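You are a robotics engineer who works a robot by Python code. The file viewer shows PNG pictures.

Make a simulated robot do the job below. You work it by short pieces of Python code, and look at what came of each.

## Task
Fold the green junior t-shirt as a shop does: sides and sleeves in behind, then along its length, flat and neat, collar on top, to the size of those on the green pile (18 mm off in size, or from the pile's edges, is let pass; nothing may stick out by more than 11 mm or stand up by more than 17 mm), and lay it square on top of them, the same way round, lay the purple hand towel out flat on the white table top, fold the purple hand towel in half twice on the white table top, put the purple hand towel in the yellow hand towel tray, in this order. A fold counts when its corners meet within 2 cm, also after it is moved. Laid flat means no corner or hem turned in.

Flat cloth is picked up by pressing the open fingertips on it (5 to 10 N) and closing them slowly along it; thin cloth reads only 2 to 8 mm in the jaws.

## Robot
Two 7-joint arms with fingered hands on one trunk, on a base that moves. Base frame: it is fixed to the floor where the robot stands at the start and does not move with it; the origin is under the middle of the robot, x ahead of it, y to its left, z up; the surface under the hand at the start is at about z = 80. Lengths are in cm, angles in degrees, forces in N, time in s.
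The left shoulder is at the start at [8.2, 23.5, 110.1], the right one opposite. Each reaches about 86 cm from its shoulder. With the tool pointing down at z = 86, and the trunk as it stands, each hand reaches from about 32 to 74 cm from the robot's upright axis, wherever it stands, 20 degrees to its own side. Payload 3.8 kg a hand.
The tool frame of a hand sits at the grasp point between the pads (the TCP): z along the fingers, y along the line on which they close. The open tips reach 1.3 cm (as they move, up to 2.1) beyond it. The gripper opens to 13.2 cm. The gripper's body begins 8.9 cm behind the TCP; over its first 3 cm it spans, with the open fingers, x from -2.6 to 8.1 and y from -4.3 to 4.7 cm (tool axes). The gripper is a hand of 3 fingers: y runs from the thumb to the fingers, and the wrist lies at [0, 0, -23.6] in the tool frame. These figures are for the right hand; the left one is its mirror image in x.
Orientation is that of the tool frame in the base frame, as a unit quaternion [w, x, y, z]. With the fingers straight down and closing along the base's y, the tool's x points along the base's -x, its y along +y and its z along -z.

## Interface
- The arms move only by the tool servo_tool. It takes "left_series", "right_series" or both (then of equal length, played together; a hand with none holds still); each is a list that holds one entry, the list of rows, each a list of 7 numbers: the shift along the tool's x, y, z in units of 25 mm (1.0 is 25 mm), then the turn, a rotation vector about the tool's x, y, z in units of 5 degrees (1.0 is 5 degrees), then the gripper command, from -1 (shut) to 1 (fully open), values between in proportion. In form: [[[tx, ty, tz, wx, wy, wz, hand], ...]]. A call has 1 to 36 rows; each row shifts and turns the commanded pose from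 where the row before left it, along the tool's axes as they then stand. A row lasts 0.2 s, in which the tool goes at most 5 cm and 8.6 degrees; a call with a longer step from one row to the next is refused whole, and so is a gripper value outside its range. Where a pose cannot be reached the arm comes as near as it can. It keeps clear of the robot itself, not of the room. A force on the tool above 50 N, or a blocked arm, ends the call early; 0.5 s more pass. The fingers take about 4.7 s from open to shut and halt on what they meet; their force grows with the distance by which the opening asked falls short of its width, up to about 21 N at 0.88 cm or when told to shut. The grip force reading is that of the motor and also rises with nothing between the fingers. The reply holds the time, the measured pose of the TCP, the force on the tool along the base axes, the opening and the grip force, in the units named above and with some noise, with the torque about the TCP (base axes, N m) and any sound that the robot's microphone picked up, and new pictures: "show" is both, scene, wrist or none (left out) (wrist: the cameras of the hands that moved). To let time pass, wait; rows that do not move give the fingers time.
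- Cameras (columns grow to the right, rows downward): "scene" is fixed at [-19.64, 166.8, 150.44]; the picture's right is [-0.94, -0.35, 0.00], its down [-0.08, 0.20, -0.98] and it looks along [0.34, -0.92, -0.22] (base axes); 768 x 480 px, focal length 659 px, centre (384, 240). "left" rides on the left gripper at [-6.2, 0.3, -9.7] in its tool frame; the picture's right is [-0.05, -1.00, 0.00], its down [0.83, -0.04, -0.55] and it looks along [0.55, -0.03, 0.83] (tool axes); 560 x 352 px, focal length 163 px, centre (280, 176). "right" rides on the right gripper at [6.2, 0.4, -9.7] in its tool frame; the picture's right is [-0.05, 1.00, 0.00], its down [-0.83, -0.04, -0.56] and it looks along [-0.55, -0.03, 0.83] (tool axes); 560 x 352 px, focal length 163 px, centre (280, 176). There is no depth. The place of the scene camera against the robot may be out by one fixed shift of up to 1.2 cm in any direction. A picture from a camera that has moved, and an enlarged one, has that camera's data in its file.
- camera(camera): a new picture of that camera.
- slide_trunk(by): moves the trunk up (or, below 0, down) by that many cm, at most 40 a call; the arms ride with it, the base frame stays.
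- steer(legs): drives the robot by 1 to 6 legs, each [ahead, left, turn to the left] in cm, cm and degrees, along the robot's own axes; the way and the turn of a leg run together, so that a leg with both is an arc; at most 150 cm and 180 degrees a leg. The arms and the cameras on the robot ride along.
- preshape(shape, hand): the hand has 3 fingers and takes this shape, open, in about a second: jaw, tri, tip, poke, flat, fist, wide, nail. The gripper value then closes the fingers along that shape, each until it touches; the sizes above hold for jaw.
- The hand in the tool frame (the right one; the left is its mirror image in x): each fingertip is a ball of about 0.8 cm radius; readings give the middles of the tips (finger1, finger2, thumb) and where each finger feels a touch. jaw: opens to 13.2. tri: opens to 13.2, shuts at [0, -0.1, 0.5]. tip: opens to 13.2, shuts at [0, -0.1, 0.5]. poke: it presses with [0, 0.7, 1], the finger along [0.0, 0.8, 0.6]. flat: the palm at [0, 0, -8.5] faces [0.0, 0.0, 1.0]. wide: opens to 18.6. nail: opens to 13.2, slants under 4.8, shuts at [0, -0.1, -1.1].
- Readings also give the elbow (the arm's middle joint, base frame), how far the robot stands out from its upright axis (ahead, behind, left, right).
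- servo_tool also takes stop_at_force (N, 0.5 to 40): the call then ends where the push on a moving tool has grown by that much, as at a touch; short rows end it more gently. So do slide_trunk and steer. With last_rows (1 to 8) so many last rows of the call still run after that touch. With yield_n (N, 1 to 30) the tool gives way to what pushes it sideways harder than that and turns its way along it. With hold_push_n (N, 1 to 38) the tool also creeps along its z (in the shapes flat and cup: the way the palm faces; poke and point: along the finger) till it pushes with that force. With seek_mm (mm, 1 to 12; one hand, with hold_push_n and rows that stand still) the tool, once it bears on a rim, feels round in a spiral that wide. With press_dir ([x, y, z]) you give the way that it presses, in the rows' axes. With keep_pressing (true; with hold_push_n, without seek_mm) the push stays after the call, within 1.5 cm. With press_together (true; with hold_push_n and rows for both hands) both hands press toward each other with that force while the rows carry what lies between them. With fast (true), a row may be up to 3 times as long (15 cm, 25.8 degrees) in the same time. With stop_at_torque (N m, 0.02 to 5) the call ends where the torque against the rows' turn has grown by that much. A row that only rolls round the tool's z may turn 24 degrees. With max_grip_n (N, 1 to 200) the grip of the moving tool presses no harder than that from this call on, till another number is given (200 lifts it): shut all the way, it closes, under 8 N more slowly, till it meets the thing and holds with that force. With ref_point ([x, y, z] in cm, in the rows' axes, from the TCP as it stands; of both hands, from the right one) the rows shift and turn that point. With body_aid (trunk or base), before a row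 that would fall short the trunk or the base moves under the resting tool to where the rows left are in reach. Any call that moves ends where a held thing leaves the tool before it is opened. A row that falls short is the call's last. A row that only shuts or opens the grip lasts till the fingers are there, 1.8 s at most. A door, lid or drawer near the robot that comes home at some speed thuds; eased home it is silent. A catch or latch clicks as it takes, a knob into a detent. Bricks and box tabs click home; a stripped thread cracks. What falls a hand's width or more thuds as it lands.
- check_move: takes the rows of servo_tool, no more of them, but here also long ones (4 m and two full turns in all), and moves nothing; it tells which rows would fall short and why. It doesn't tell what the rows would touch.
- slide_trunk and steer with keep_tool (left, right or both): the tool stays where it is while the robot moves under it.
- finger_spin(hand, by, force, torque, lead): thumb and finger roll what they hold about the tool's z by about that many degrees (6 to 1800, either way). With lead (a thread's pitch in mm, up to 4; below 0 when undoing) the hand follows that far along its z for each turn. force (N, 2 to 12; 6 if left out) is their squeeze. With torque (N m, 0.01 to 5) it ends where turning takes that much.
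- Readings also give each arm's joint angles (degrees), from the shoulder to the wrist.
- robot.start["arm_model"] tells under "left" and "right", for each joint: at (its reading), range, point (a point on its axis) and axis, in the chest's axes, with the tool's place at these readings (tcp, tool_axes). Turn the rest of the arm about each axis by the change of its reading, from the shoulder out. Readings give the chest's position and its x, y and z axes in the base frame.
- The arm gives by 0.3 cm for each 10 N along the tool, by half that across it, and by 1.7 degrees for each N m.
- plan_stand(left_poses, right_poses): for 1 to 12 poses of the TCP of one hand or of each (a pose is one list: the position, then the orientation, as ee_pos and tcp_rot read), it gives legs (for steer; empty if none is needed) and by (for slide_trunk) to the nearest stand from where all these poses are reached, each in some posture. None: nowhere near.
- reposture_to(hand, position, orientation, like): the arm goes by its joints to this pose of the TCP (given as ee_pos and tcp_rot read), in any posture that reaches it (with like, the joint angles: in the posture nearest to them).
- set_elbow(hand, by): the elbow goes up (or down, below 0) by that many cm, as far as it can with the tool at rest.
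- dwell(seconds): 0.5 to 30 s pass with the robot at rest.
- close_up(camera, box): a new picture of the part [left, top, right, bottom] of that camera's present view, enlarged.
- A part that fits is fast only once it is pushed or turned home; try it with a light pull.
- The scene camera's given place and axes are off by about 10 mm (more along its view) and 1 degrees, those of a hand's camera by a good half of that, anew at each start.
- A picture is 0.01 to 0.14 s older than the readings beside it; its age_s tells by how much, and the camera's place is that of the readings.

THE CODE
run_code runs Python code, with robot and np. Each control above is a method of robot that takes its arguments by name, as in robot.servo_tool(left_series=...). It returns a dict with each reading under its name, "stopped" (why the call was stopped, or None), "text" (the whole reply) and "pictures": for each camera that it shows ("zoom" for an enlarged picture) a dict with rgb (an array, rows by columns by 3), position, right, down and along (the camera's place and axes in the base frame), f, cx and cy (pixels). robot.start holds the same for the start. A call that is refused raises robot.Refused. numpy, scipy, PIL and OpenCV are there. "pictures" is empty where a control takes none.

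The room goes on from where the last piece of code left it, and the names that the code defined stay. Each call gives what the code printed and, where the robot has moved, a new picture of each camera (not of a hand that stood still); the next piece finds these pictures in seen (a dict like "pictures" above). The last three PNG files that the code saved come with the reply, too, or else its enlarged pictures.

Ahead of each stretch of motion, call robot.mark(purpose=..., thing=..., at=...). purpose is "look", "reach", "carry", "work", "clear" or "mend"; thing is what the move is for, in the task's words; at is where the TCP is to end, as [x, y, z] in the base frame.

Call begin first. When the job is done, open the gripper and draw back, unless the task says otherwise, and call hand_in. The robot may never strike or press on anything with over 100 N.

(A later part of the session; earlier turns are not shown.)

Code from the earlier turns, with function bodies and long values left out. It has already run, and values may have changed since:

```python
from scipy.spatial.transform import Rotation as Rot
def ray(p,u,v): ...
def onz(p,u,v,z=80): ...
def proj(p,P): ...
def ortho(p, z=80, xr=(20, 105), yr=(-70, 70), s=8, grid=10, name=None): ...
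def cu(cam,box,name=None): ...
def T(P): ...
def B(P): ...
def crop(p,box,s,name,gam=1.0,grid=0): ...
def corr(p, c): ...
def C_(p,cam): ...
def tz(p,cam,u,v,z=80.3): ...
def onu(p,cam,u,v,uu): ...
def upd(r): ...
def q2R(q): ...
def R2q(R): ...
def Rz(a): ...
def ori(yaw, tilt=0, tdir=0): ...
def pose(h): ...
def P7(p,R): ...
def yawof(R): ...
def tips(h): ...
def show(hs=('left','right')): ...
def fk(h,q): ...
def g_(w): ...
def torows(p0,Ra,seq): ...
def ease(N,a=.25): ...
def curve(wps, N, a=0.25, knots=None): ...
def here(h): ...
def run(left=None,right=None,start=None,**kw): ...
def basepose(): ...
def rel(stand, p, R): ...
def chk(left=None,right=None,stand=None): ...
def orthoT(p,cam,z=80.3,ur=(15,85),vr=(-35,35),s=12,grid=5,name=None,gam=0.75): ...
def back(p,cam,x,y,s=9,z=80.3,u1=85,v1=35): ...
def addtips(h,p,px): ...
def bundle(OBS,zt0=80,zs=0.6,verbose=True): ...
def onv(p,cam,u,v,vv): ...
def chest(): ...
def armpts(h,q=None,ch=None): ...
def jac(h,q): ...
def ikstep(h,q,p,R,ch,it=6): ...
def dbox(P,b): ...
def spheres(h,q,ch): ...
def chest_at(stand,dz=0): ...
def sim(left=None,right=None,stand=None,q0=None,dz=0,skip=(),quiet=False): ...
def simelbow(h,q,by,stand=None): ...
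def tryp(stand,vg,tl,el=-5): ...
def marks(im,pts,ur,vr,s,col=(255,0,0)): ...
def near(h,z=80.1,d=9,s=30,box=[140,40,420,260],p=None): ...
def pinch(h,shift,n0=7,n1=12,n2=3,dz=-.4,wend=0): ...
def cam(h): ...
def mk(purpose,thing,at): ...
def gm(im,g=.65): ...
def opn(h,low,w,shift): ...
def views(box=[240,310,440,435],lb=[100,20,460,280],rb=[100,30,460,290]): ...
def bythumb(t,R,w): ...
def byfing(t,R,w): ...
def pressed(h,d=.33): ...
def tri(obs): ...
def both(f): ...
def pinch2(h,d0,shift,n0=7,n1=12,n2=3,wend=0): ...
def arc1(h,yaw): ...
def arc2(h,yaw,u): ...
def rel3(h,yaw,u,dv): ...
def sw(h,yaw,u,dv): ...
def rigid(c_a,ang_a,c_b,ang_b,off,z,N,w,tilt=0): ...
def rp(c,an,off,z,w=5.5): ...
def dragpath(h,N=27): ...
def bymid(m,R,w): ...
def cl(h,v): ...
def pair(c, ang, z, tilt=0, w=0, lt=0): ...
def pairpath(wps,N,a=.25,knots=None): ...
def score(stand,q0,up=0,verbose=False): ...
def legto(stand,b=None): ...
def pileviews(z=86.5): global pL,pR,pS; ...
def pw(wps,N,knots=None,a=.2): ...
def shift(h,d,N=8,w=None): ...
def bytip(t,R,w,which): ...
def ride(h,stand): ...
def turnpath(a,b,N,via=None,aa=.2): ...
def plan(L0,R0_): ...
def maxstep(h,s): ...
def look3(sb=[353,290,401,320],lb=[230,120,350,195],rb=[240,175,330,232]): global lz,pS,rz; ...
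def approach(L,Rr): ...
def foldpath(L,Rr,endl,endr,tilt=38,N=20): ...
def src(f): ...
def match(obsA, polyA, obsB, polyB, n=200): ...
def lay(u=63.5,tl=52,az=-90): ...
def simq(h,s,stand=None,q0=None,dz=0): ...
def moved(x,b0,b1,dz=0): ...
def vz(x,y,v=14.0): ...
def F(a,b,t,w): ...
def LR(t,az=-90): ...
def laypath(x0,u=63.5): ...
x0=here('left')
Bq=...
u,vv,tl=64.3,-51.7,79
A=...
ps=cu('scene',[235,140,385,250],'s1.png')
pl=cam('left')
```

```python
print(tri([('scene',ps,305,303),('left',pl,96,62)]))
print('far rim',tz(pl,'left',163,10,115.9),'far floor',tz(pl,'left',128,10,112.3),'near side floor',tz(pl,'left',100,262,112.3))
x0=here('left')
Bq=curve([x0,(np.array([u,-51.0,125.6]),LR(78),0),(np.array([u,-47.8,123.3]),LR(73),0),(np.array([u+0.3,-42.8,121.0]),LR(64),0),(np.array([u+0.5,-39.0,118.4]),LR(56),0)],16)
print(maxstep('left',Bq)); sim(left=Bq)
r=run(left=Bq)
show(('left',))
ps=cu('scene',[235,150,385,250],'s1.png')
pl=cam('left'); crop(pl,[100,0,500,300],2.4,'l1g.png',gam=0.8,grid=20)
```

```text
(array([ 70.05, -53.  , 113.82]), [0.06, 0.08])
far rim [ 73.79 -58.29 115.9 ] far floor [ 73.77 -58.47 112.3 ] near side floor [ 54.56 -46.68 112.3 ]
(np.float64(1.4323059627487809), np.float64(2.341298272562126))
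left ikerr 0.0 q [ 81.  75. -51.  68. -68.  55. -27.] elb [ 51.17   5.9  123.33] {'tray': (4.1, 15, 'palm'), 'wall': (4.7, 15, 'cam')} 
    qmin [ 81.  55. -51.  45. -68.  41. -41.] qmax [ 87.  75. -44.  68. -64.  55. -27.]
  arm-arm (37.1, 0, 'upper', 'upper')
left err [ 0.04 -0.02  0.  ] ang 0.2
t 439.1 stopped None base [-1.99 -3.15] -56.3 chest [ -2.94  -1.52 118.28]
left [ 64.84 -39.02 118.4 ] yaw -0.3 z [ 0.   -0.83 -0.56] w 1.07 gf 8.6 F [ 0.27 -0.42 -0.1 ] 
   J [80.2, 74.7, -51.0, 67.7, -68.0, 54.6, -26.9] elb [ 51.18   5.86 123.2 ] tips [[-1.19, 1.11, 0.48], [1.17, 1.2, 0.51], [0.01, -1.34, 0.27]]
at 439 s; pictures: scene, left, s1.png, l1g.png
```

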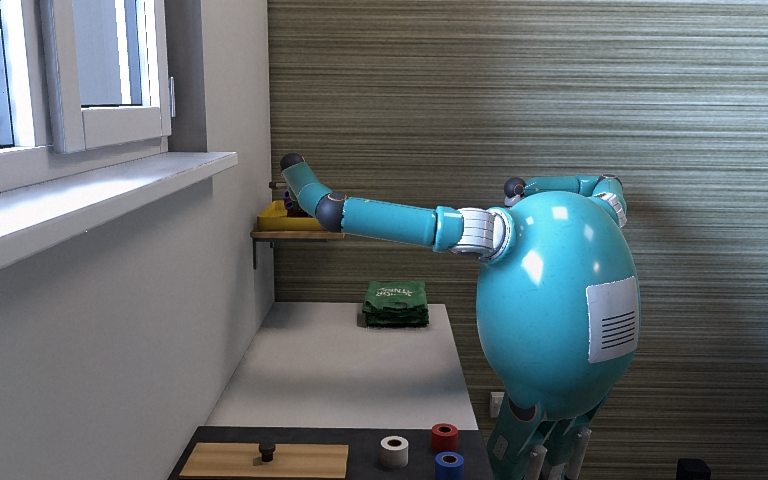

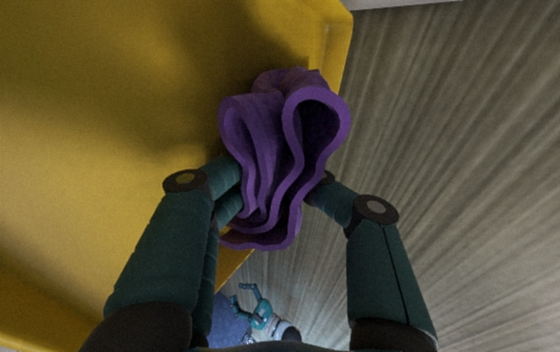

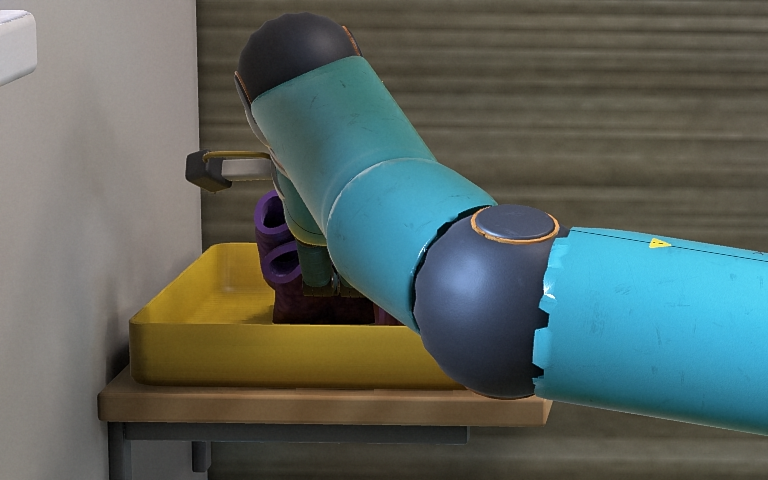

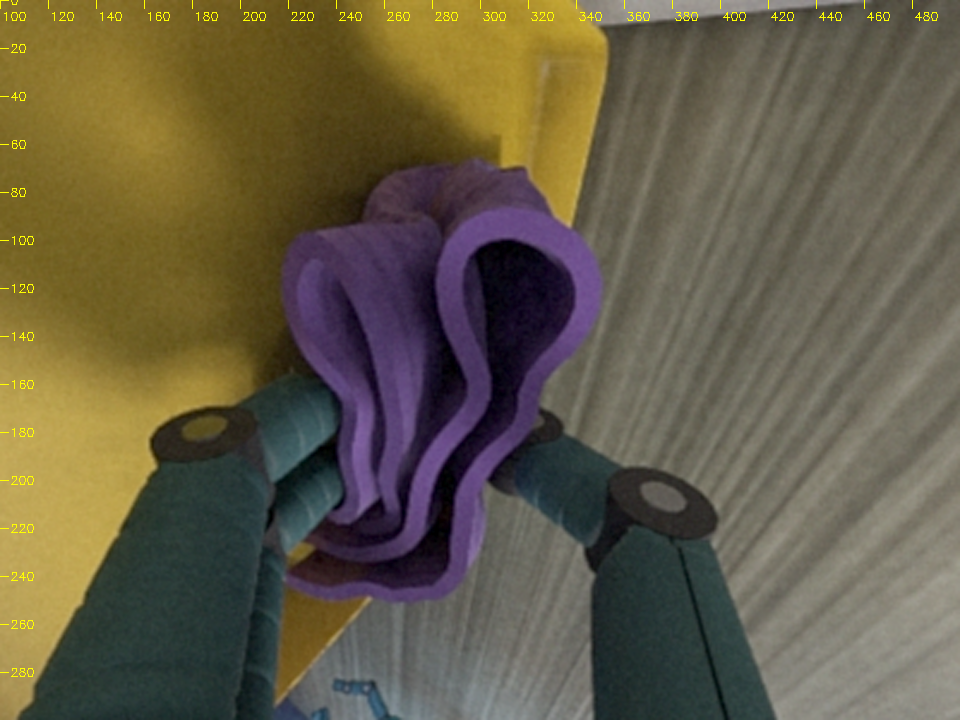

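```python
pl=cam('left'); print(T(pl['position']))
for z in (114.2,115,115.8): print(z,tz(pl,'left',318,70,z))
print('far corner rim',tz(pl,'left',353,20,115.9),'far rim',tz(pl,'left',340,90,115.9),'floor far',tz(pl,'left',322,60,112.3))
crop(pl,[0,180,280,352],3.5,'l1g.png',gam=0.6,grid=20)
pz=cu('left',[230,40,370,130],'l2.png')
```

```text
[ 71.02 -30.74 123.62]
114.2 [ 70.9  -52.95 114.2 ]
115 [ 70.91 -51.09 115.  ]
115.8 [ 70.92 -49.23 115.8 ]
far corner rim [ 75.98 -56.98 115.9 ] far rim [ 68.58 -58.21 115.9 ] floor far [ 72.11 -58.26 112.3 ]
at 439 s; pictures: l1g.png, l2.png
```

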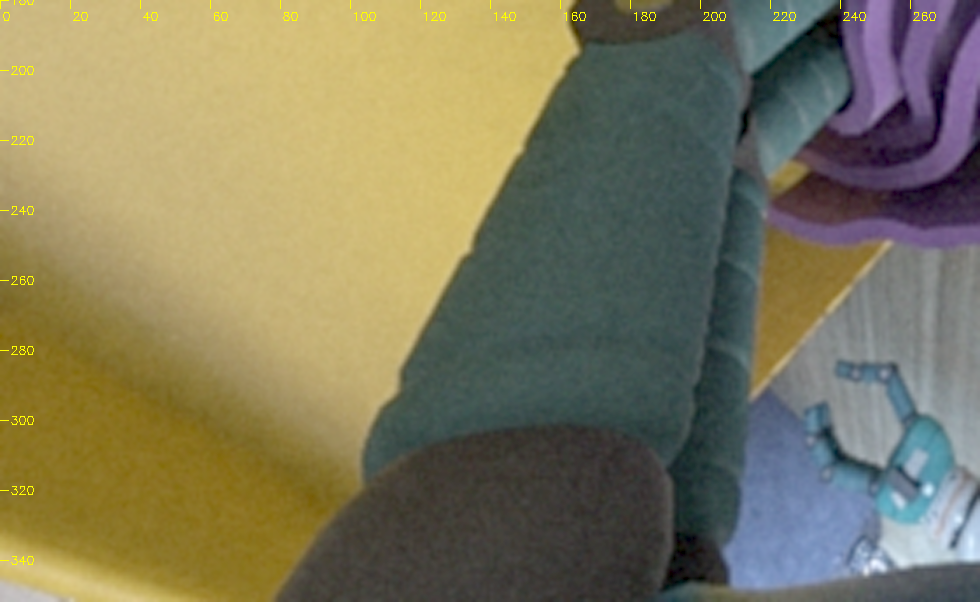

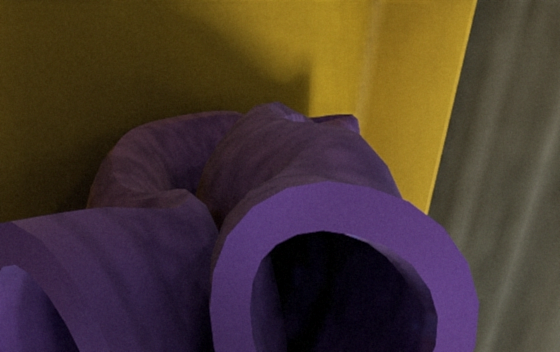

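```python
print('near rim',tz(pl,'left',0,340,115.75),tz(pl,'left',50,349,115.75))
u=64.8
x0=here('left')
C1=curve([x0,(np.array([u,-37.6,116.9]),LR(52),0),(np.array([u,-38.2,115.6]),LR(48),0),(np.array([u,-39.3,115.1]),LR(46),0)],11)
C2=[(np.array([u,-39.3,115.1-0.15*i]),LR(46),0) for i in range(1,9)]
sim(left=C1+C2)
def LR2(t,lean):
    return Rot.from_rotvec(np.radians([0,-lean,0])).as_matrix()@LR(t)
print(LR2(20,12)[:,2])
th=np.array([u,-40.6,115.2])
D=curve([C2[3]]+[bythumb(th+np.array([0,0,dz]),LR2(t,l),s_-1.65) for dz,t,l,s_ in [(0.15,40,2,3.0),(0,31,6,3.7),(-0.1,24,10,4.6),(-0.1,19,12,5.6)]],12)
sim(left=C1+D)
```

```text
near rim [ 63.16 -26.91 115.75] [ 61.22 -27.05 115.75]
left ikerr 0.0 q [ 83.  70. -56.  63. -72.  61. -25.] elb [ 50.88   3.22 123.24] {'shelf': (5.4, 18, 'palm'), 'tray': (1.2, 18, 'palm'), 'wall': (4.7, 18, 'cam')} 
    qmin [ 80.  70. -56.  62. -72.  55. -27.] qmax [ 85.  76. -51.  69. -68.  63. -25.]
  arm-arm (37.2, 18, 'upper', 'upper')
[ 0.2  -0.34 -0.92]
left ikerr 0.0 q [101.  59. -70.  51. -89.  84. -22.] elb [ 47.83  -4.18 128.18] {'tray': (2.0, 11, 'palm'), 'wall': (4.7, 10, 'cam')} 
    qmin [ 80.  59. -70.  51. -89.  55. -27.] qmax [101.  76. -51.  69. -68.  84. -22.]
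  arm-arm (37.0, 22, 'upper', 'upper')
at 439 s; pictures: none, as the robot has not moved
```

```python
r=run(left=C1+C2,stop_at_force=2.0)
show(('left',)); print(tips('left'))
ps=cu('scene',[235,150,385,250],'s1.png')
pz=cu('left',[190,30,390,280],'l2.png')
```

```text
left err [-0.01  0.12  0.39] ang 0.5
STOPPED stopped in row 18 (left hand): the force on the tool changed by as much as was asked; the commanded pose now lies on the row's line, as far along as the tool got
t 443.6 stopped stopped in row 18 (left hand): the force on the tool changed by as much as was asked; the commanded pose now lies on the row's line, as far along as the tool got base [-1.99 -3.15] -56.3 chest [ -2.95  -1.5  118.28]
left [ 64.79 -39.18 114.29] yaw -0.3 z [-0.01 -0.72 -0.7 ] w 1.1 gf 9.1 F [0.29 0.21 1.3 ] 
   J [83.8, 70.4, -55.5, 62.1, -72.1, 62.5, -26.0] elb [ 50.84   3.11 123.4 ] tips [[-1.24, 1.19, 0.38], [1.17, 1.2, 0.51], [-0.05, -1.18, 0.31]]
[[ 66.03 -38.63 113.17]
 [ 63.62 -38.7  113.08]
 [ 64.83 -40.23 114.92]]
at 444 s; pictures: scene, left, s1.png, l2.png
```

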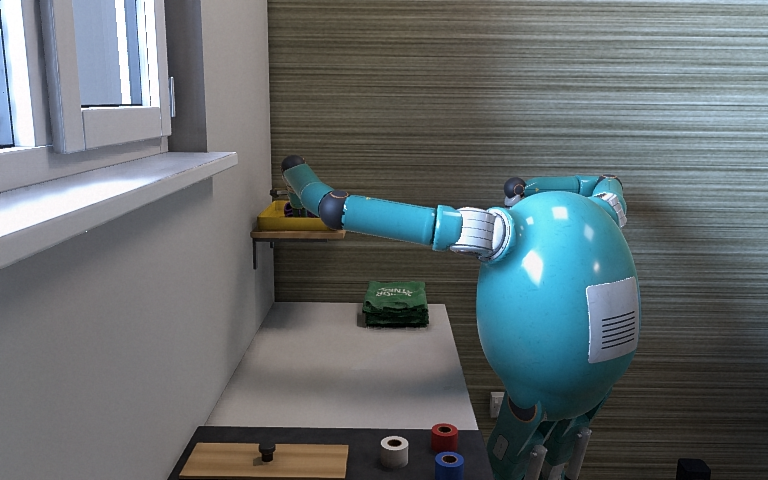

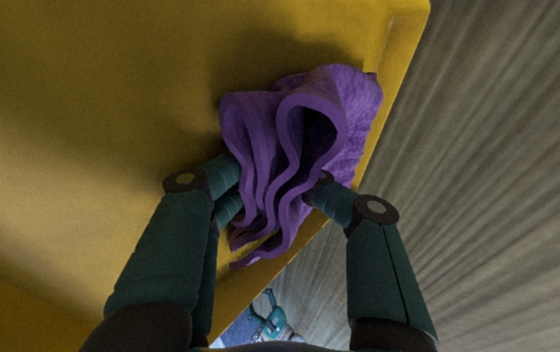

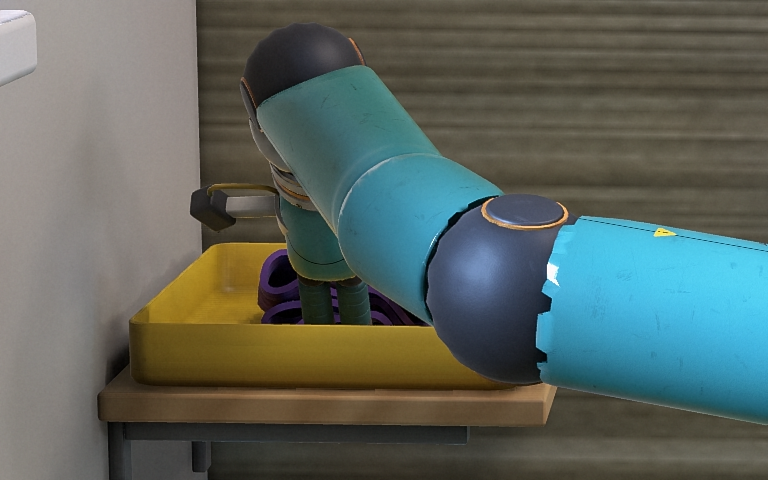

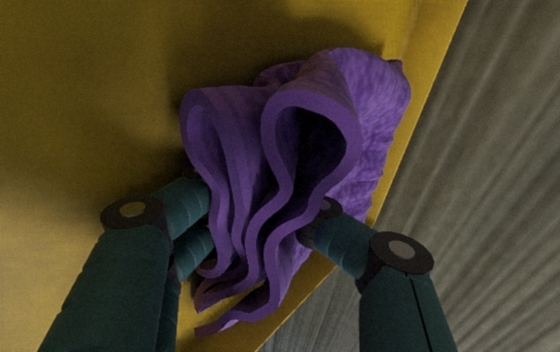

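```python
pl=cam('left')
for z in (114.2,115): print(z,tz(pl,'left',377,75,z))
th=np.array([64.8,-40.3,115.0])
keys=[(0.15,41,1,3.0),(-0.05,32,4,3.7),(-0.2,24,7,4.6),(-0.2,19,9,5.7)]
D=curve([here('left')]+[bythumb(th+np.array([0,0,dz]),LR2(t,l),s_-1.65) for dz,t,l,s_ in keys],14)
print(maxstep('left',D)); sim(left=D); chk(left=D)
for x in D[::2]+[D[-1]]:
    p,R,w=x; print((p+R@np.array([1.2,w/2+0.8,0.5])).round(2),(p+R@np.array([-1.2,w/2+0.8,0.5])).round(2),(p+R@np.array([0,-w/2-0.85,0.4])).round(2),round(w,1))
```

```text
114.2 [ 70.66 -53.43 114.2 ]
115 [ 70.71 -50.92 115.  ]
(np.float64(0.2253982590888551), np.float64(2.689907402468757))
left ikerr 0.0 q [100.  59. -69.  47. -87.  85. -24.] elb [ 47.74  -4.49 127.96] {'shelf': (5.9, 0, 'palm'), 'tray': (1.7, 0, 'palm'), 'wall': (4.7, 1, 'cam')} 
    qmin [ 84.  59. -69.  47. -87.  63. -26.] qmax [100.  70. -56.  62. -72.  85. -24.]
  arm-arm (37.0, 13, 'upper', 'upper')
every row is in reach
left fingertips at the last pose, as now bent (base frame): [[74.7, -11.7, 113.6], [72.5, -12.5, 113.2], [74.2, -14.2, 114.4]]
[ 63.59 -38.91 113.35] [ 65.99 -38.92 113.35] [ 64.78 -40.07 114.67] 0.1
[ 63.62 -38.37 113.19] [ 66.02 -38.38 113.22] [ 64.8  -40.21 115.02] 0.9
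[ 63.68 -37.75 112.98] [ 66.08 -37.74 113.08] [ 64.8  -40.29 115.1 ] 1.6
[ 63.74 -37.24 112.83] [ 66.14 -37.24 112.99] [ 64.8  -40.3  114.96] 2.0
[ 63.81 -36.61 112.72] [ 66.19 -36.61 112.97] [ 64.8  -40.33 114.86] 2.6
[ 63.87 -35.74 112.68] [ 66.25 -35.74 113.  ] [ 64.8  -40.33 114.8 ] 3.3
[ 63.91 -35.04 112.68] [ 66.29 -35.04 113.05] [ 64.8  -40.31 114.8 ] 4.0
[ 63.92 -34.94 112.69] [ 66.29 -34.94 113.06] [ 64.8 -40.3 114.8] 4.1
at 444 s; pictures: scene
```

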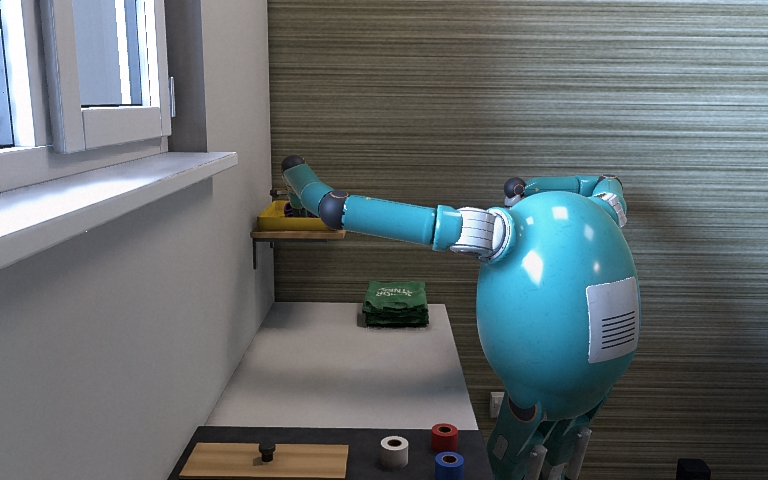

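```python
keys=[(0.35,41,1,3.0),(0.25,32,4,3.7),(0.15,24,6,4.6),(0.15,19,8,5.8)]
p,R,w=here('left')
D=curve([(p,R,1.0)]+[bythumb(th+np.array([0,0,dz]),LR2(t,l),s_-1.65) for dz,t,l,s_ in keys],14)
mk('clear','purple hand towel',D[-1][0])
r=run(left=D,stop_at_force=6)
show(('left',)); print(tips('left'))
ps=cu('scene',[235,150,385,250],'s1.png')
pz=cu('left',[170,30,430,280],'l2.png')
```

```text
left err [-0.   -0.03 -0.01] ang 0.3
t 446.7 stopped None base [-1.99 -3.15] -56.3 chest [ -2.95  -1.5  118.28]
left [ 64.88 -37.44 114.57] yaw -2.7 z [ 0.13 -0.33 -0.93] w 4.05 gf 0.0 F [ 0.15 -0.48  0.4 ] 
   J [100.6, 58.4, -68.9, 46.2, -86.7, 85.7, -24.7] elb [ 47.66  -4.71 128.1 ] tips [[-1.21, 2.74, 0.52], [1.2, 2.8, 0.46], [0.04, -3.02, 0.36]]
[[ 66.27 -35.02 113.36]
 [ 63.88 -34.95 113.06]
 [ 64.75 -40.41 115.21]]
at 447 s; pictures: scene, left, s1.png, l2.png
```

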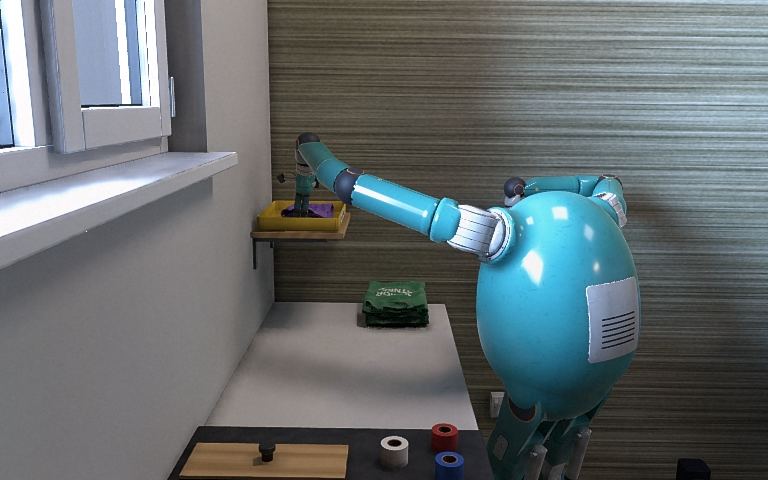

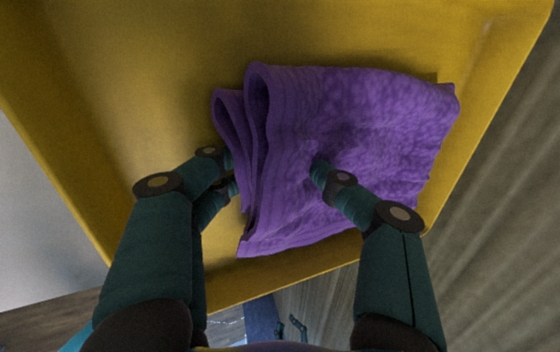

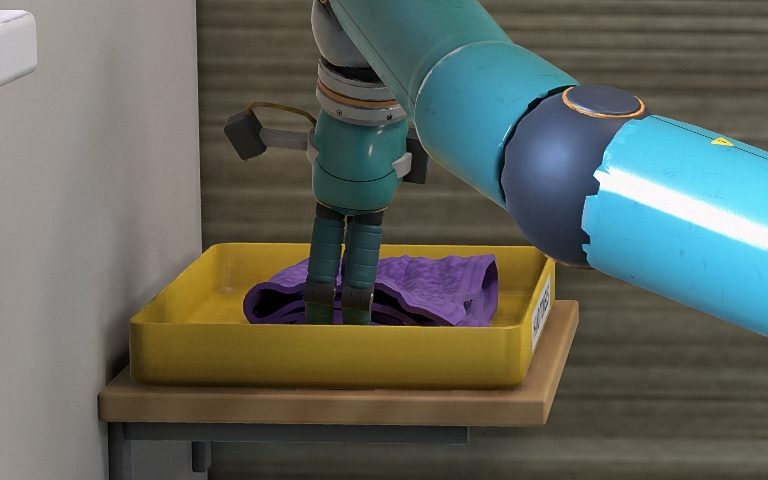

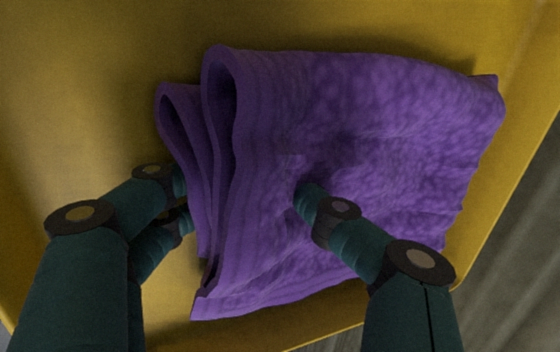

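```python
D2=curve([here('left'),bythumb(th+np.array([0,0,0.05]),LR2(14,10),6.3)],7)
print(maxstep('left',D2)); sim(left=D2)
p,R,w=D2[-1]; print((p+R@np.array([1.2,w/2+0.8,0.5])).round(2),(p+R@np.array([-1.2,w/2+0.8,0.5])).round(2))
```

```text
(np.float64(0.21175851043778626), np.float64(1.0520671861542288))
left ikerr 0.0 q [102.  57. -71.  45. -89.  89. -25.] elb [ 47.11  -5.46 128.6 ] {'tray': (5.3, 0, 'palm')} 
    qmin [101.  57. -71.  45. -89.  86. -25.] qmax [102.  58. -69.  46. -87.  89. -25.]
  arm-arm (37.0, 6, 'upper', 'upper')
[ 63.97 -32.61 112.85] [ 66.33 -32.61 113.27]
at 447 s; pictures: none, as the robot has not moved
```

```python
D2=curve([here('left'),bythumb(th+np.array([0,0,0.2]),LR2(14,9),6.3)],7)
r=run(left=D2,stop_at_force=6)
show(('left',)); print(tips('left'))
pA=cam('left')
pzA=cu('left',[170,30,470,290],'l2.png')
pzA2=cu('left',[200,190,300,270],'l3.png')
```

```text
left err [-0.08 -0.02  0.14] ang 0.4
t 448.6 stopped None base [-1.99 -3.15] -56.3 chest [ -2.98  -1.51 118.28]
left [ 64.81 -36.34 114.77] yaw -1.9 z [ 0.15 -0.24 -0.96] w 6.42 gf 0.1 F [ 0.41 -1.21  3.9 ] 
   J [102.9, 56.1, -71.2, 42.5, -88.5, 90.3, -25.5] elb [ 46.8   -5.97 128.81] tips [[-1.17, 3.85, 0.5], [1.15, 4.33, 0.5], [-0.05, -4.01, 0.37]]
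[[ 66.17 -32.71 113.57]
 [ 63.89 -32.26 113.09]
 [ 64.79 -40.32 115.37]]
at 449 s; pictures: scene, left, l2.png, l3.png
```

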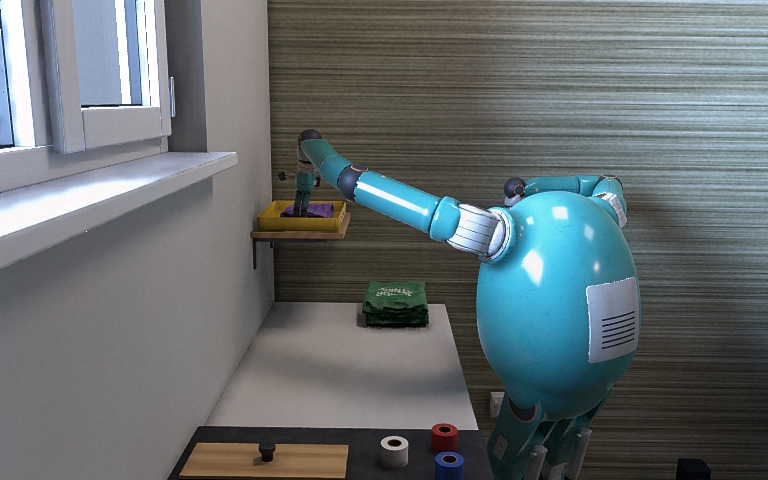

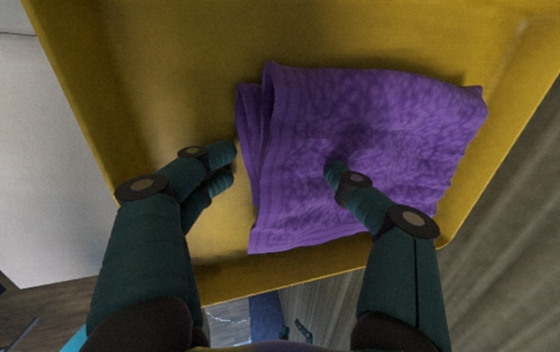

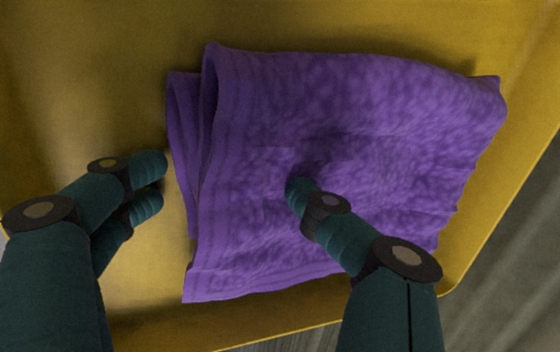

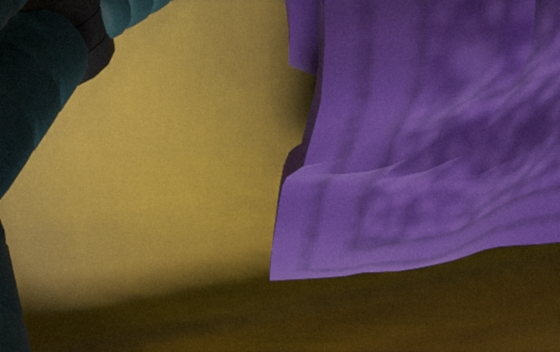

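```python
x0=here('left')
E=curve([x0,(x0[0]+np.array([-0.1,0,3.0]),LR2(16,8),6.4),(np.array([61.5,-33.5,121.]),LR2(34,4),7.2),(np.array([57.5,-30.5,122.]),LR(52),8)],15)
print(maxstep('left',E)); sim(left=E)
mk('clear','purple hand towel',E[-1][0])
r=run(left=E)
show(('left',))
pB=cam('left')
pzB=cu('left',[170,30,430,260],'l2.png')
ps=cu('scene',[250,185,360,240],'s1.png')
```

```text
(np.float64(1.3275194794296616), np.float64(3.9386266487432584))
left ikerr 0.0 q [ 81.  94. -53.  94. -65.  55. -12.] elb [ 49.6   15.51 127.48] {} 
    qmin [ 81.  56. -71.  40. -88.  55. -28.] qmax [105.  94. -53.  94. -65.  92. -12.]
  arm-arm (36.9, 3, 'upper', 'upper')
left err [ 0.1   0.06 -0.11] ang 0.3
t 452.0 stopped None base [-1.99 -3.15] -56.3 chest [ -2.95  -1.51 118.28]
left [ 57.6  -30.44 121.89] yaw -0.0 z [-0.   -0.79 -0.61] w 7.92 gf 0.1 F [ 0.25 -0.2   0.3 ] 
   J [80.4, 93.8, -51.9, 94.0, -65.2, 54.9, -12.5] elb [ 49.61  15.57 127.38] tips [[-1.18, 4.82, 0.45], [1.23, 4.75, 0.66], [0.02, -4.89, 0.37]]
at 452 s; pictures: scene, left, l2.png, s1.png
```

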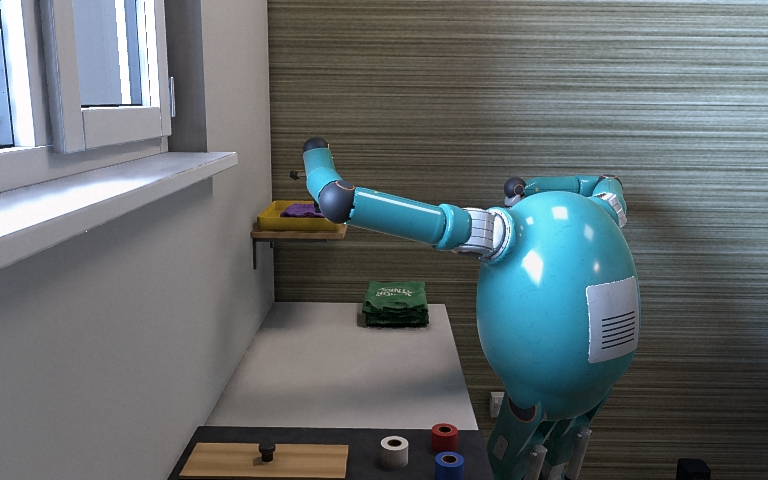

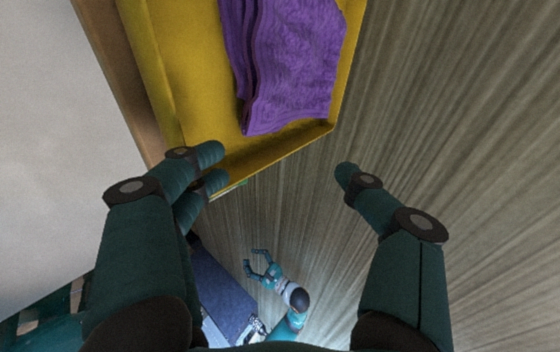

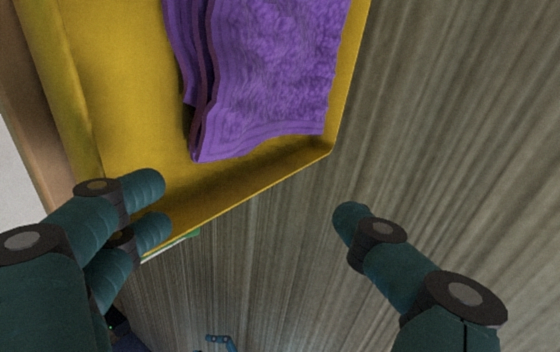

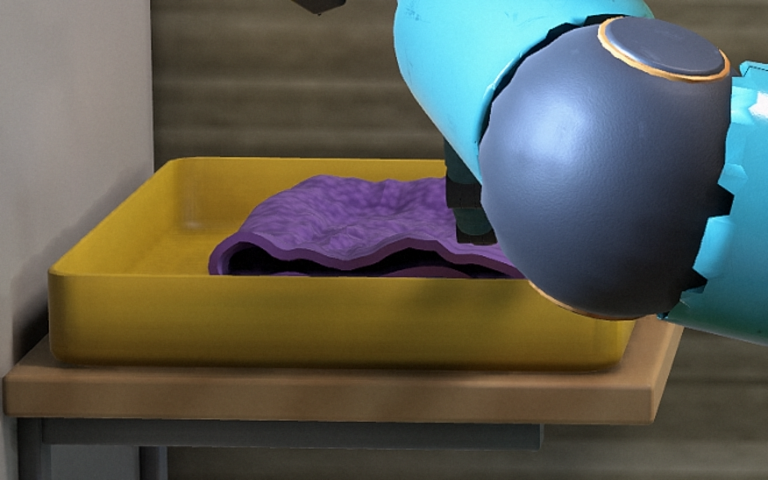

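```python
pzB=cu('left',[215,80,285,140],'l2.png')
crop(pzB,[130,0,450,352],3,'l2g.png',gam=0.5,grid=50)
pzB2=cu('left',[190,0,310,75],'l3.png')
```

```text
at 452 s; pictures: l2.png, l2g.png, l3.png
```

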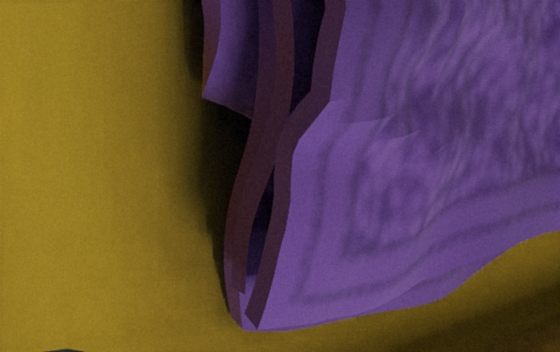

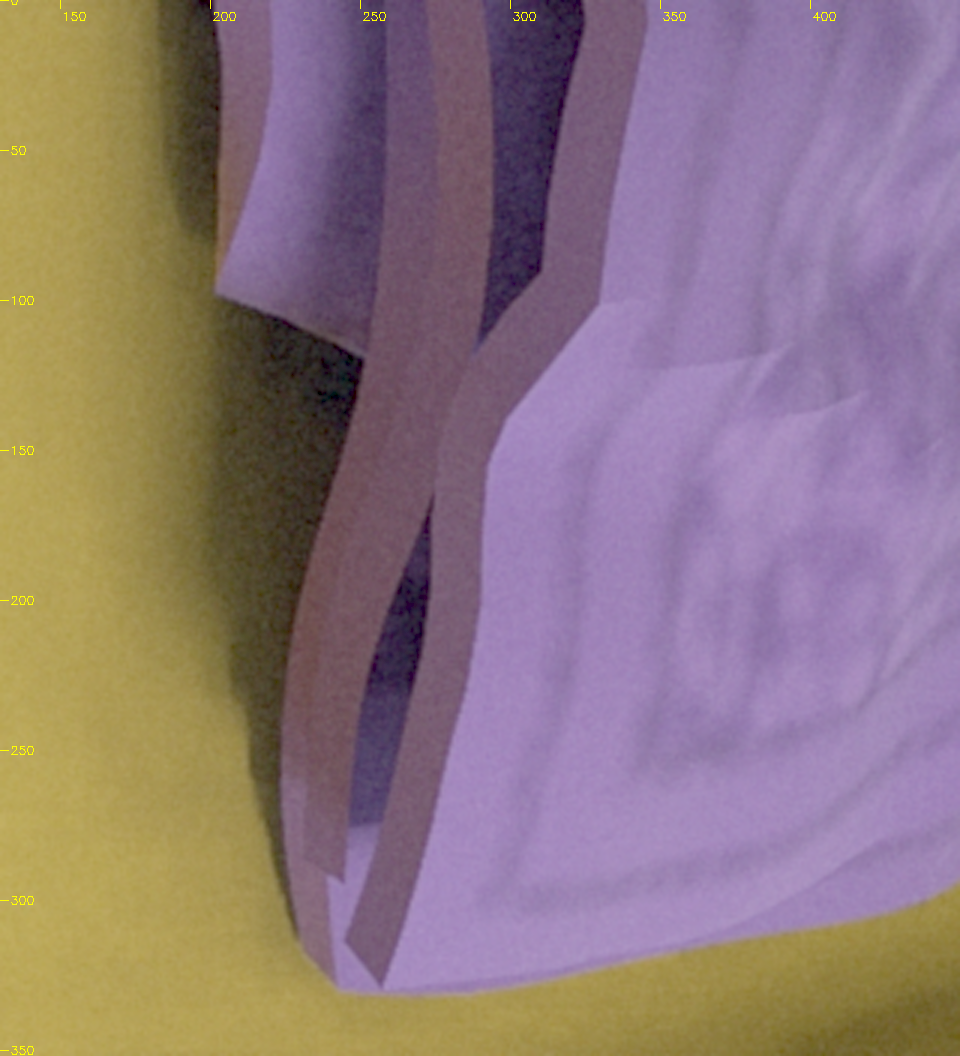

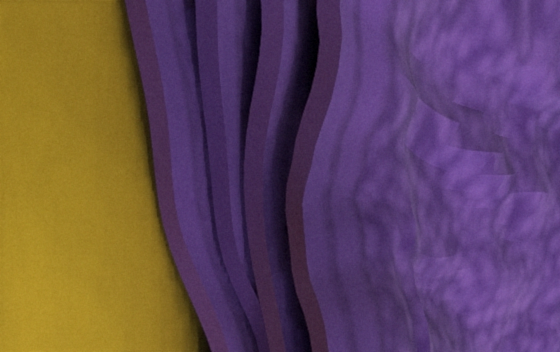

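```python
print('tuck',tri([('left',pzA2,290,68),('left',pzB,202,98)]))
print('tuck2',tri([('left',pzA2,316,75),('left',pzB,250,118)]))
print('NR',tri([('left',pzA2,271,280),('left',pzB,257,328)]))
print('FL',tz(pzB,'left',236,323,112.35),'FR',tz(pzB,'left',237,288,112.9))
print('lower tube',tz(pzA,'left',168,74,113.0),'upper tube',tz(pzA,'left',210,42,114.6),tz(pzA,'left',210,42,115.0))
print('upper tube',tri([('left',pzA,209,43),('scene',ps,209,265)]))
orthoT(pA,'left',z=114,ur=(50,80),vr=(-61,-25),s=24,grid=2,name='o1.png')
orthoT(pB,'left',z=112.6,ur=(50,72),vr=(-50,-25),s=32,grid=2,name='o2.png',gam=0.55)
```

```text
tuck (array([ 60.83, -34.34, 112.98]), [0.06, 0.07])
tuck2 (array([ 60.64, -34.92, 113.35]), [0.13, 0.14])
NR (array([ 57.34, -33.61, 114.97]), [0.12, 0.12])
FL [ 56.4  -35.18 112.35] FR [ 57.36 -34.82 112.9 ]
lower tube [ 70.18 -33.87 113.  ] upper tube [ 71.29 -35.6  114.6 ] [ 71.22 -35.53 115.  ]
upper tube (array([ 71.26, -35.52, 114.79]), [0.05, 0.05])
at 452 s; pictures: o1.png, o2.png
```

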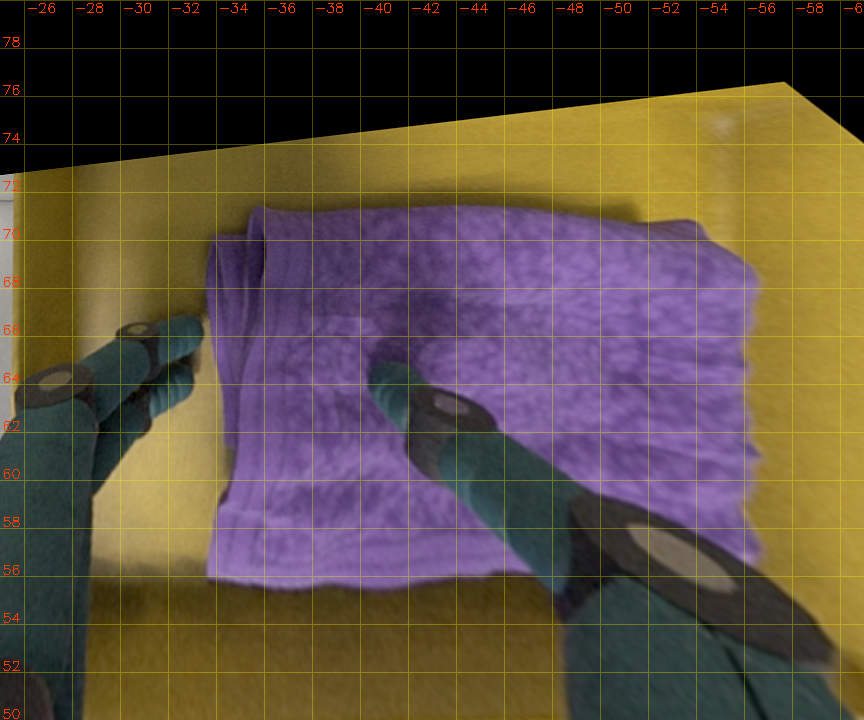

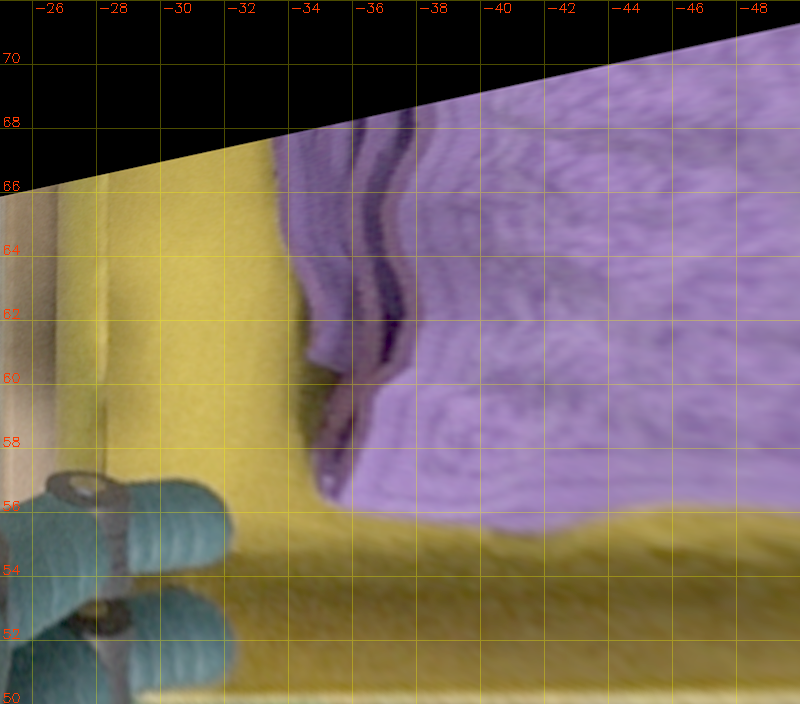

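```python
crop(pzA,[140,30,260,310],5,'l2g.png',gam=0.5,grid=20)
pzB3=cu('left',[195,0,295,135],'l3.png')
crop(pzB3,[170,0,400,352],4,'l3g.png',gam=0.5,grid=20)
print(T(pzA['position']),T(pzB3['position']))
```

```text
[ 69.41 -33.67 125.05] [ 63.77 -22.53 127.62]
at 452 s; pictures: l2g.png, l3.png, l3g.png
```

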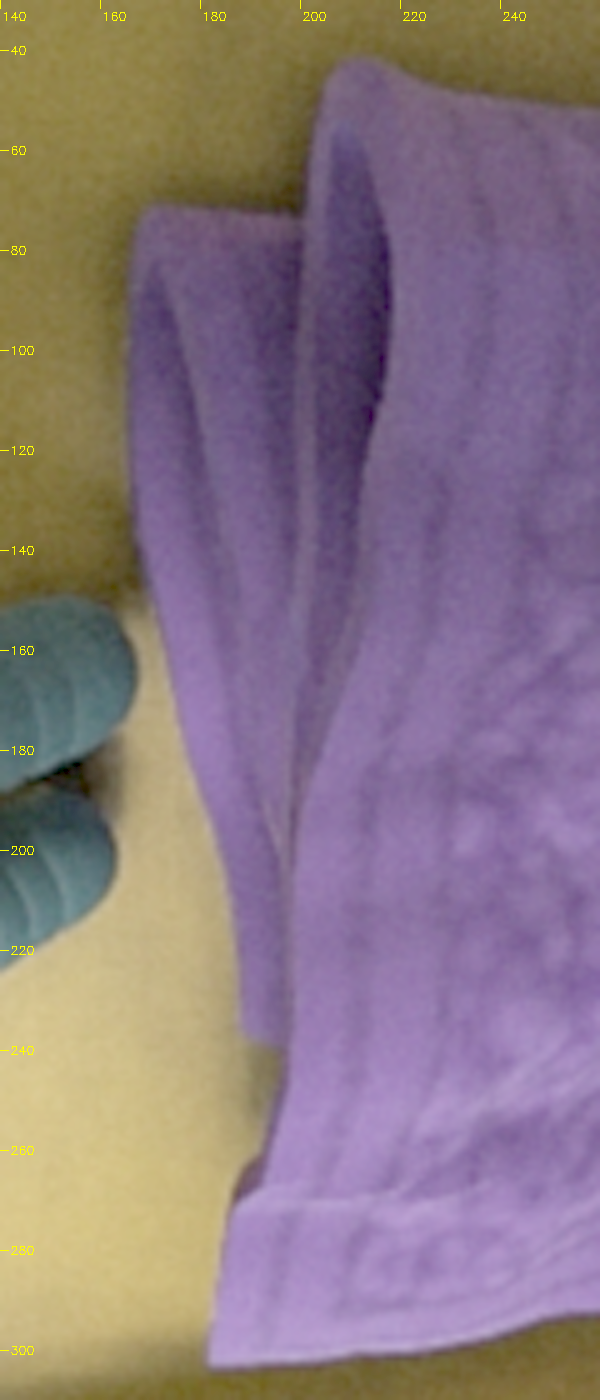

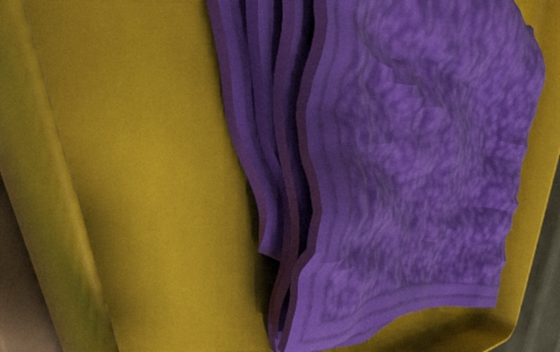

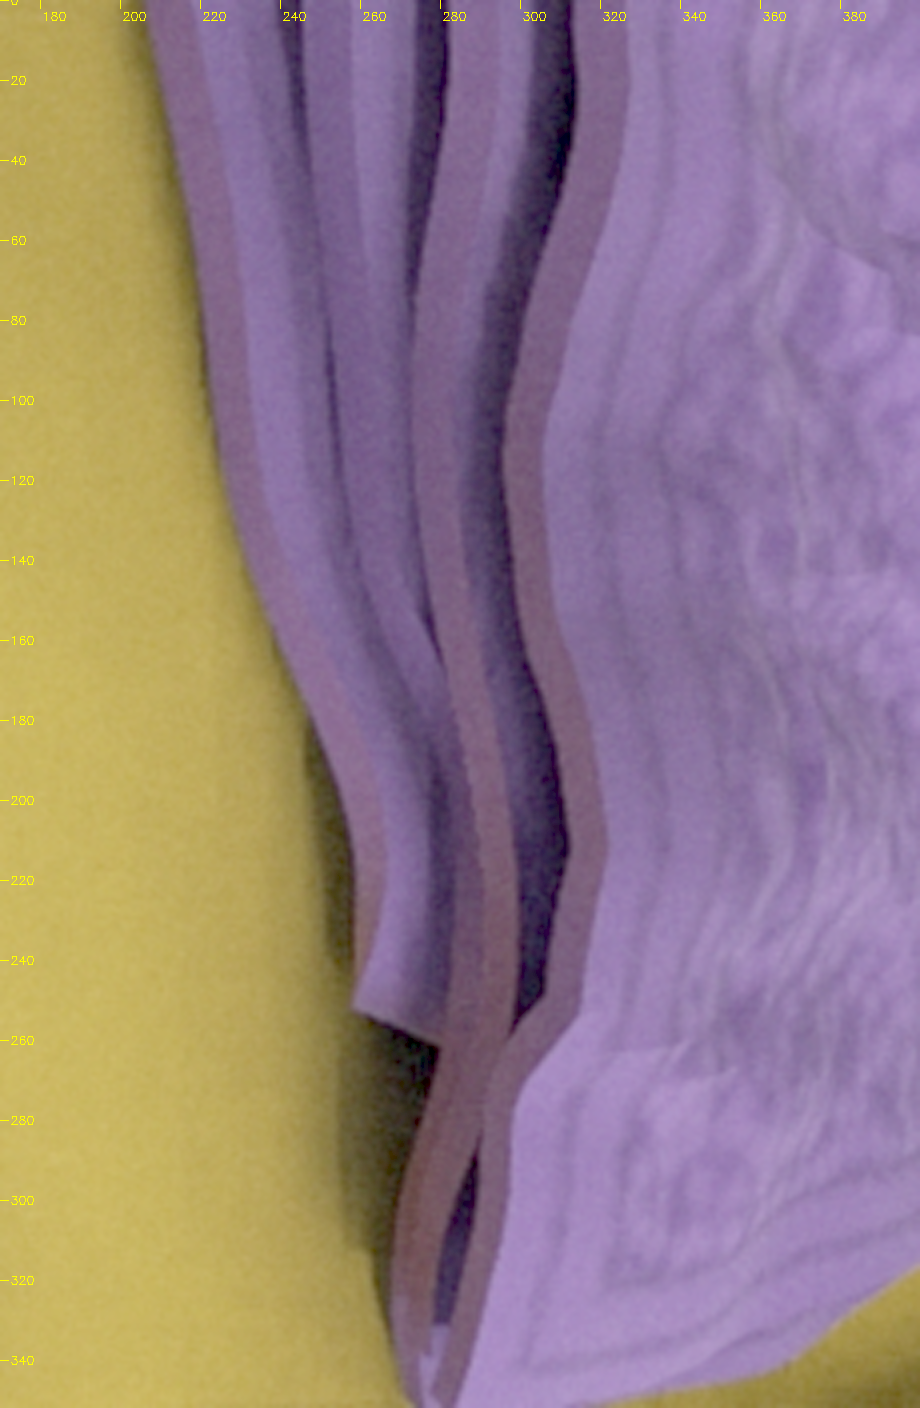

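```python
print('bottom hem upper edge')
_=match(('left',pzB3),[(220,0),(228,50),(233,100),(241,140),(256,175),(264,200),(266,220),(263,238),(258,252)],('left',pzA),[(167,80),(165,110),(168,140),(173,160),(180,185),(185,205),(187,220),(188,237)])
print('bottom hem lower edge on floor z=112.05')
for x,y in [(207,0),(218,50),(223,100),(230,140),(245,175),(256,200),(259,220)]: print(tz(pzB3,'left',x,y,112.05))
print('top hem')
_=match(('left',pzB3),[(327,0),(322,50),(306,110),(312,160),(322,210),(314,255),(299,275),(294,310),(284,350)],('left',pzA),[(218,80),(217,105),(212,130),(209,160),(201,185),(199,210),(198,245),(193,268),(186,273),(182,302)])
```

```text
bottom hem upper edge
(220, 0) [ 67.67 -33.6  113.07] 0.0
(228, 50) [ 66.61 -33.7  113.09] 0.0
(233, 100) [ 65.45 -33.89 112.85] 0.02
(241, 140) [ 64.4  -34.08 112.82] 0.01
(256, 175) [ 63.43 -34.26 113.25] 0.0
(264, 200) [ 62.68 -34.31 113.52] 0.0
(266, 220) [ 62.04 -34.33 113.53] 0.0
(263, 238) [ 61.41 -34.35 113.25] 0.02
(258, 252) [ 60.86 -34.37 112.86] 0.0
bottom hem lower edge on floor z=112.05
[ 67.83 -33.89 112.05]
[ 66.74 -34.09 112.05]
[ 65.49 -34.08 112.05]
[ 64.4  -34.19 112.05]
[ 63.38 -34.71 112.05]
[ 62.57 -35.13 112.05]
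[ 61.87 -35.2  112.05]
top hem
(327, 0) [ 67.83 -35.49 115.57] 0.02
(322, 50) [ 66.74 -35.38 115.46] 0.02
(306, 110) [ 65.3  -35.05 115.04] 0.02
(312, 160) [ 63.97 -34.85 115.47] 0.02
(322, 210) [ 62.58 -34.69 116.07] 0.02
(314, 255) [ 61.16 -34.47 115.85] 0.02
(299, 275) [ 60.34 -34.52 114.99] 0.0
(294, 310) [ 59.21 -33.87 115.34] 0.02
(284, 350) [ 57.53 -33.71 114.81] 0.0
at 452 s; pictures: none, as the robot has not moved
```

```python
def TR(t,az=-90,lean=0): return Rot.from_rotvec(np.radians([0,-lean,0])).as_matrix()@ori(az+270,t,az)
x0=here('left')
fin=bythumb([62.6,-32.6,113.6],TR(28),6.5)
wp=[x0,(np.array([59,-32,122.5]),ori(60,45,-90),7.5),(np.array([61,-34,121.5]),ori(120,36,-90),7),(np.array([62.4,-35.8,119.]),ori(172,29,-90),6.6),fin]
G=curve(wp,32,knots=[0,0.29,0.58,0.84,1])
print(maxstep('left',G)); sim(left=G); chk(left=G); print(fin[0])
```

```text
(np.float64(0.6126194421790833), np.float64(8.708195722515192))
left ikerr 0.0 q [101.  69. -74.  58. -71.  78. 158.] elb [ 49.23   0.66 128.93] {'tray': (5.7, 31, 'palm')} 
    qmin [ 81.  68. -74.  56. -71.  55. -12.] qmax [103.  94. -52.  94. -65.  81. 158.]
  arm-arm (37.0, 31, 'upper', 'upper')
every row is in reach
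left fingertips at the last pose, as now bent (base frame): [[71.5, -17.1, 117.7], [73.8, -16.2, 117.5], [69.7, -8.6, 113.2]]
[ 62.6  -36.03 115.88]
at 452 s; pictures: scene
```

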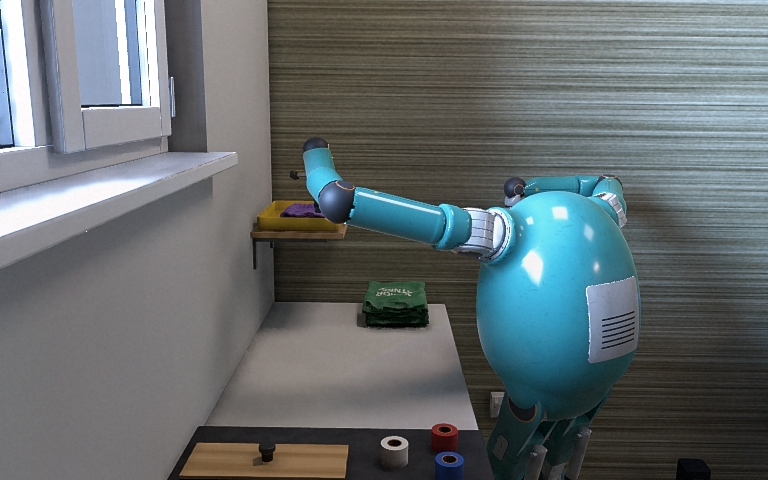

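```python
G=curve(wp,35,knots=[0,0.29,0.58,0.84,1])
print(maxstep('left',G))
mk('mend','purple hand towel',fin[0])
r=run(left=G[:17])
show(('left',))
pC=cam('left')
pzC=cu('left',[140,60,420,300],'l2.png')
```

```text
(np.float64(0.5580510044565957), np.float64(7.9596130651934285))
left err [-0.02 -0.07 -0.03] ang 0.2
t 455.7 stopped None base [-1.99 -3.15] -56.3 chest [ -2.93  -1.53 118.27]
left [ 60.3  -33.37 121.96] yaw 98.2 z [ 0.02 -0.63 -0.78] w 7.2 gf 0.0 F [ 0.47 -0.17  0.5 ] 
   J [97.7, 80.6, -64.6, 74.9, -70.4, 72.6, 85.5] elb [ 50.     7.56 129.31] tips [[-1.18, 4.28, 0.63], [1.22, 4.35, 0.57], [0.0, -4.47, 0.31]]
at 456 s; pictures: scene, left, l2.png
```

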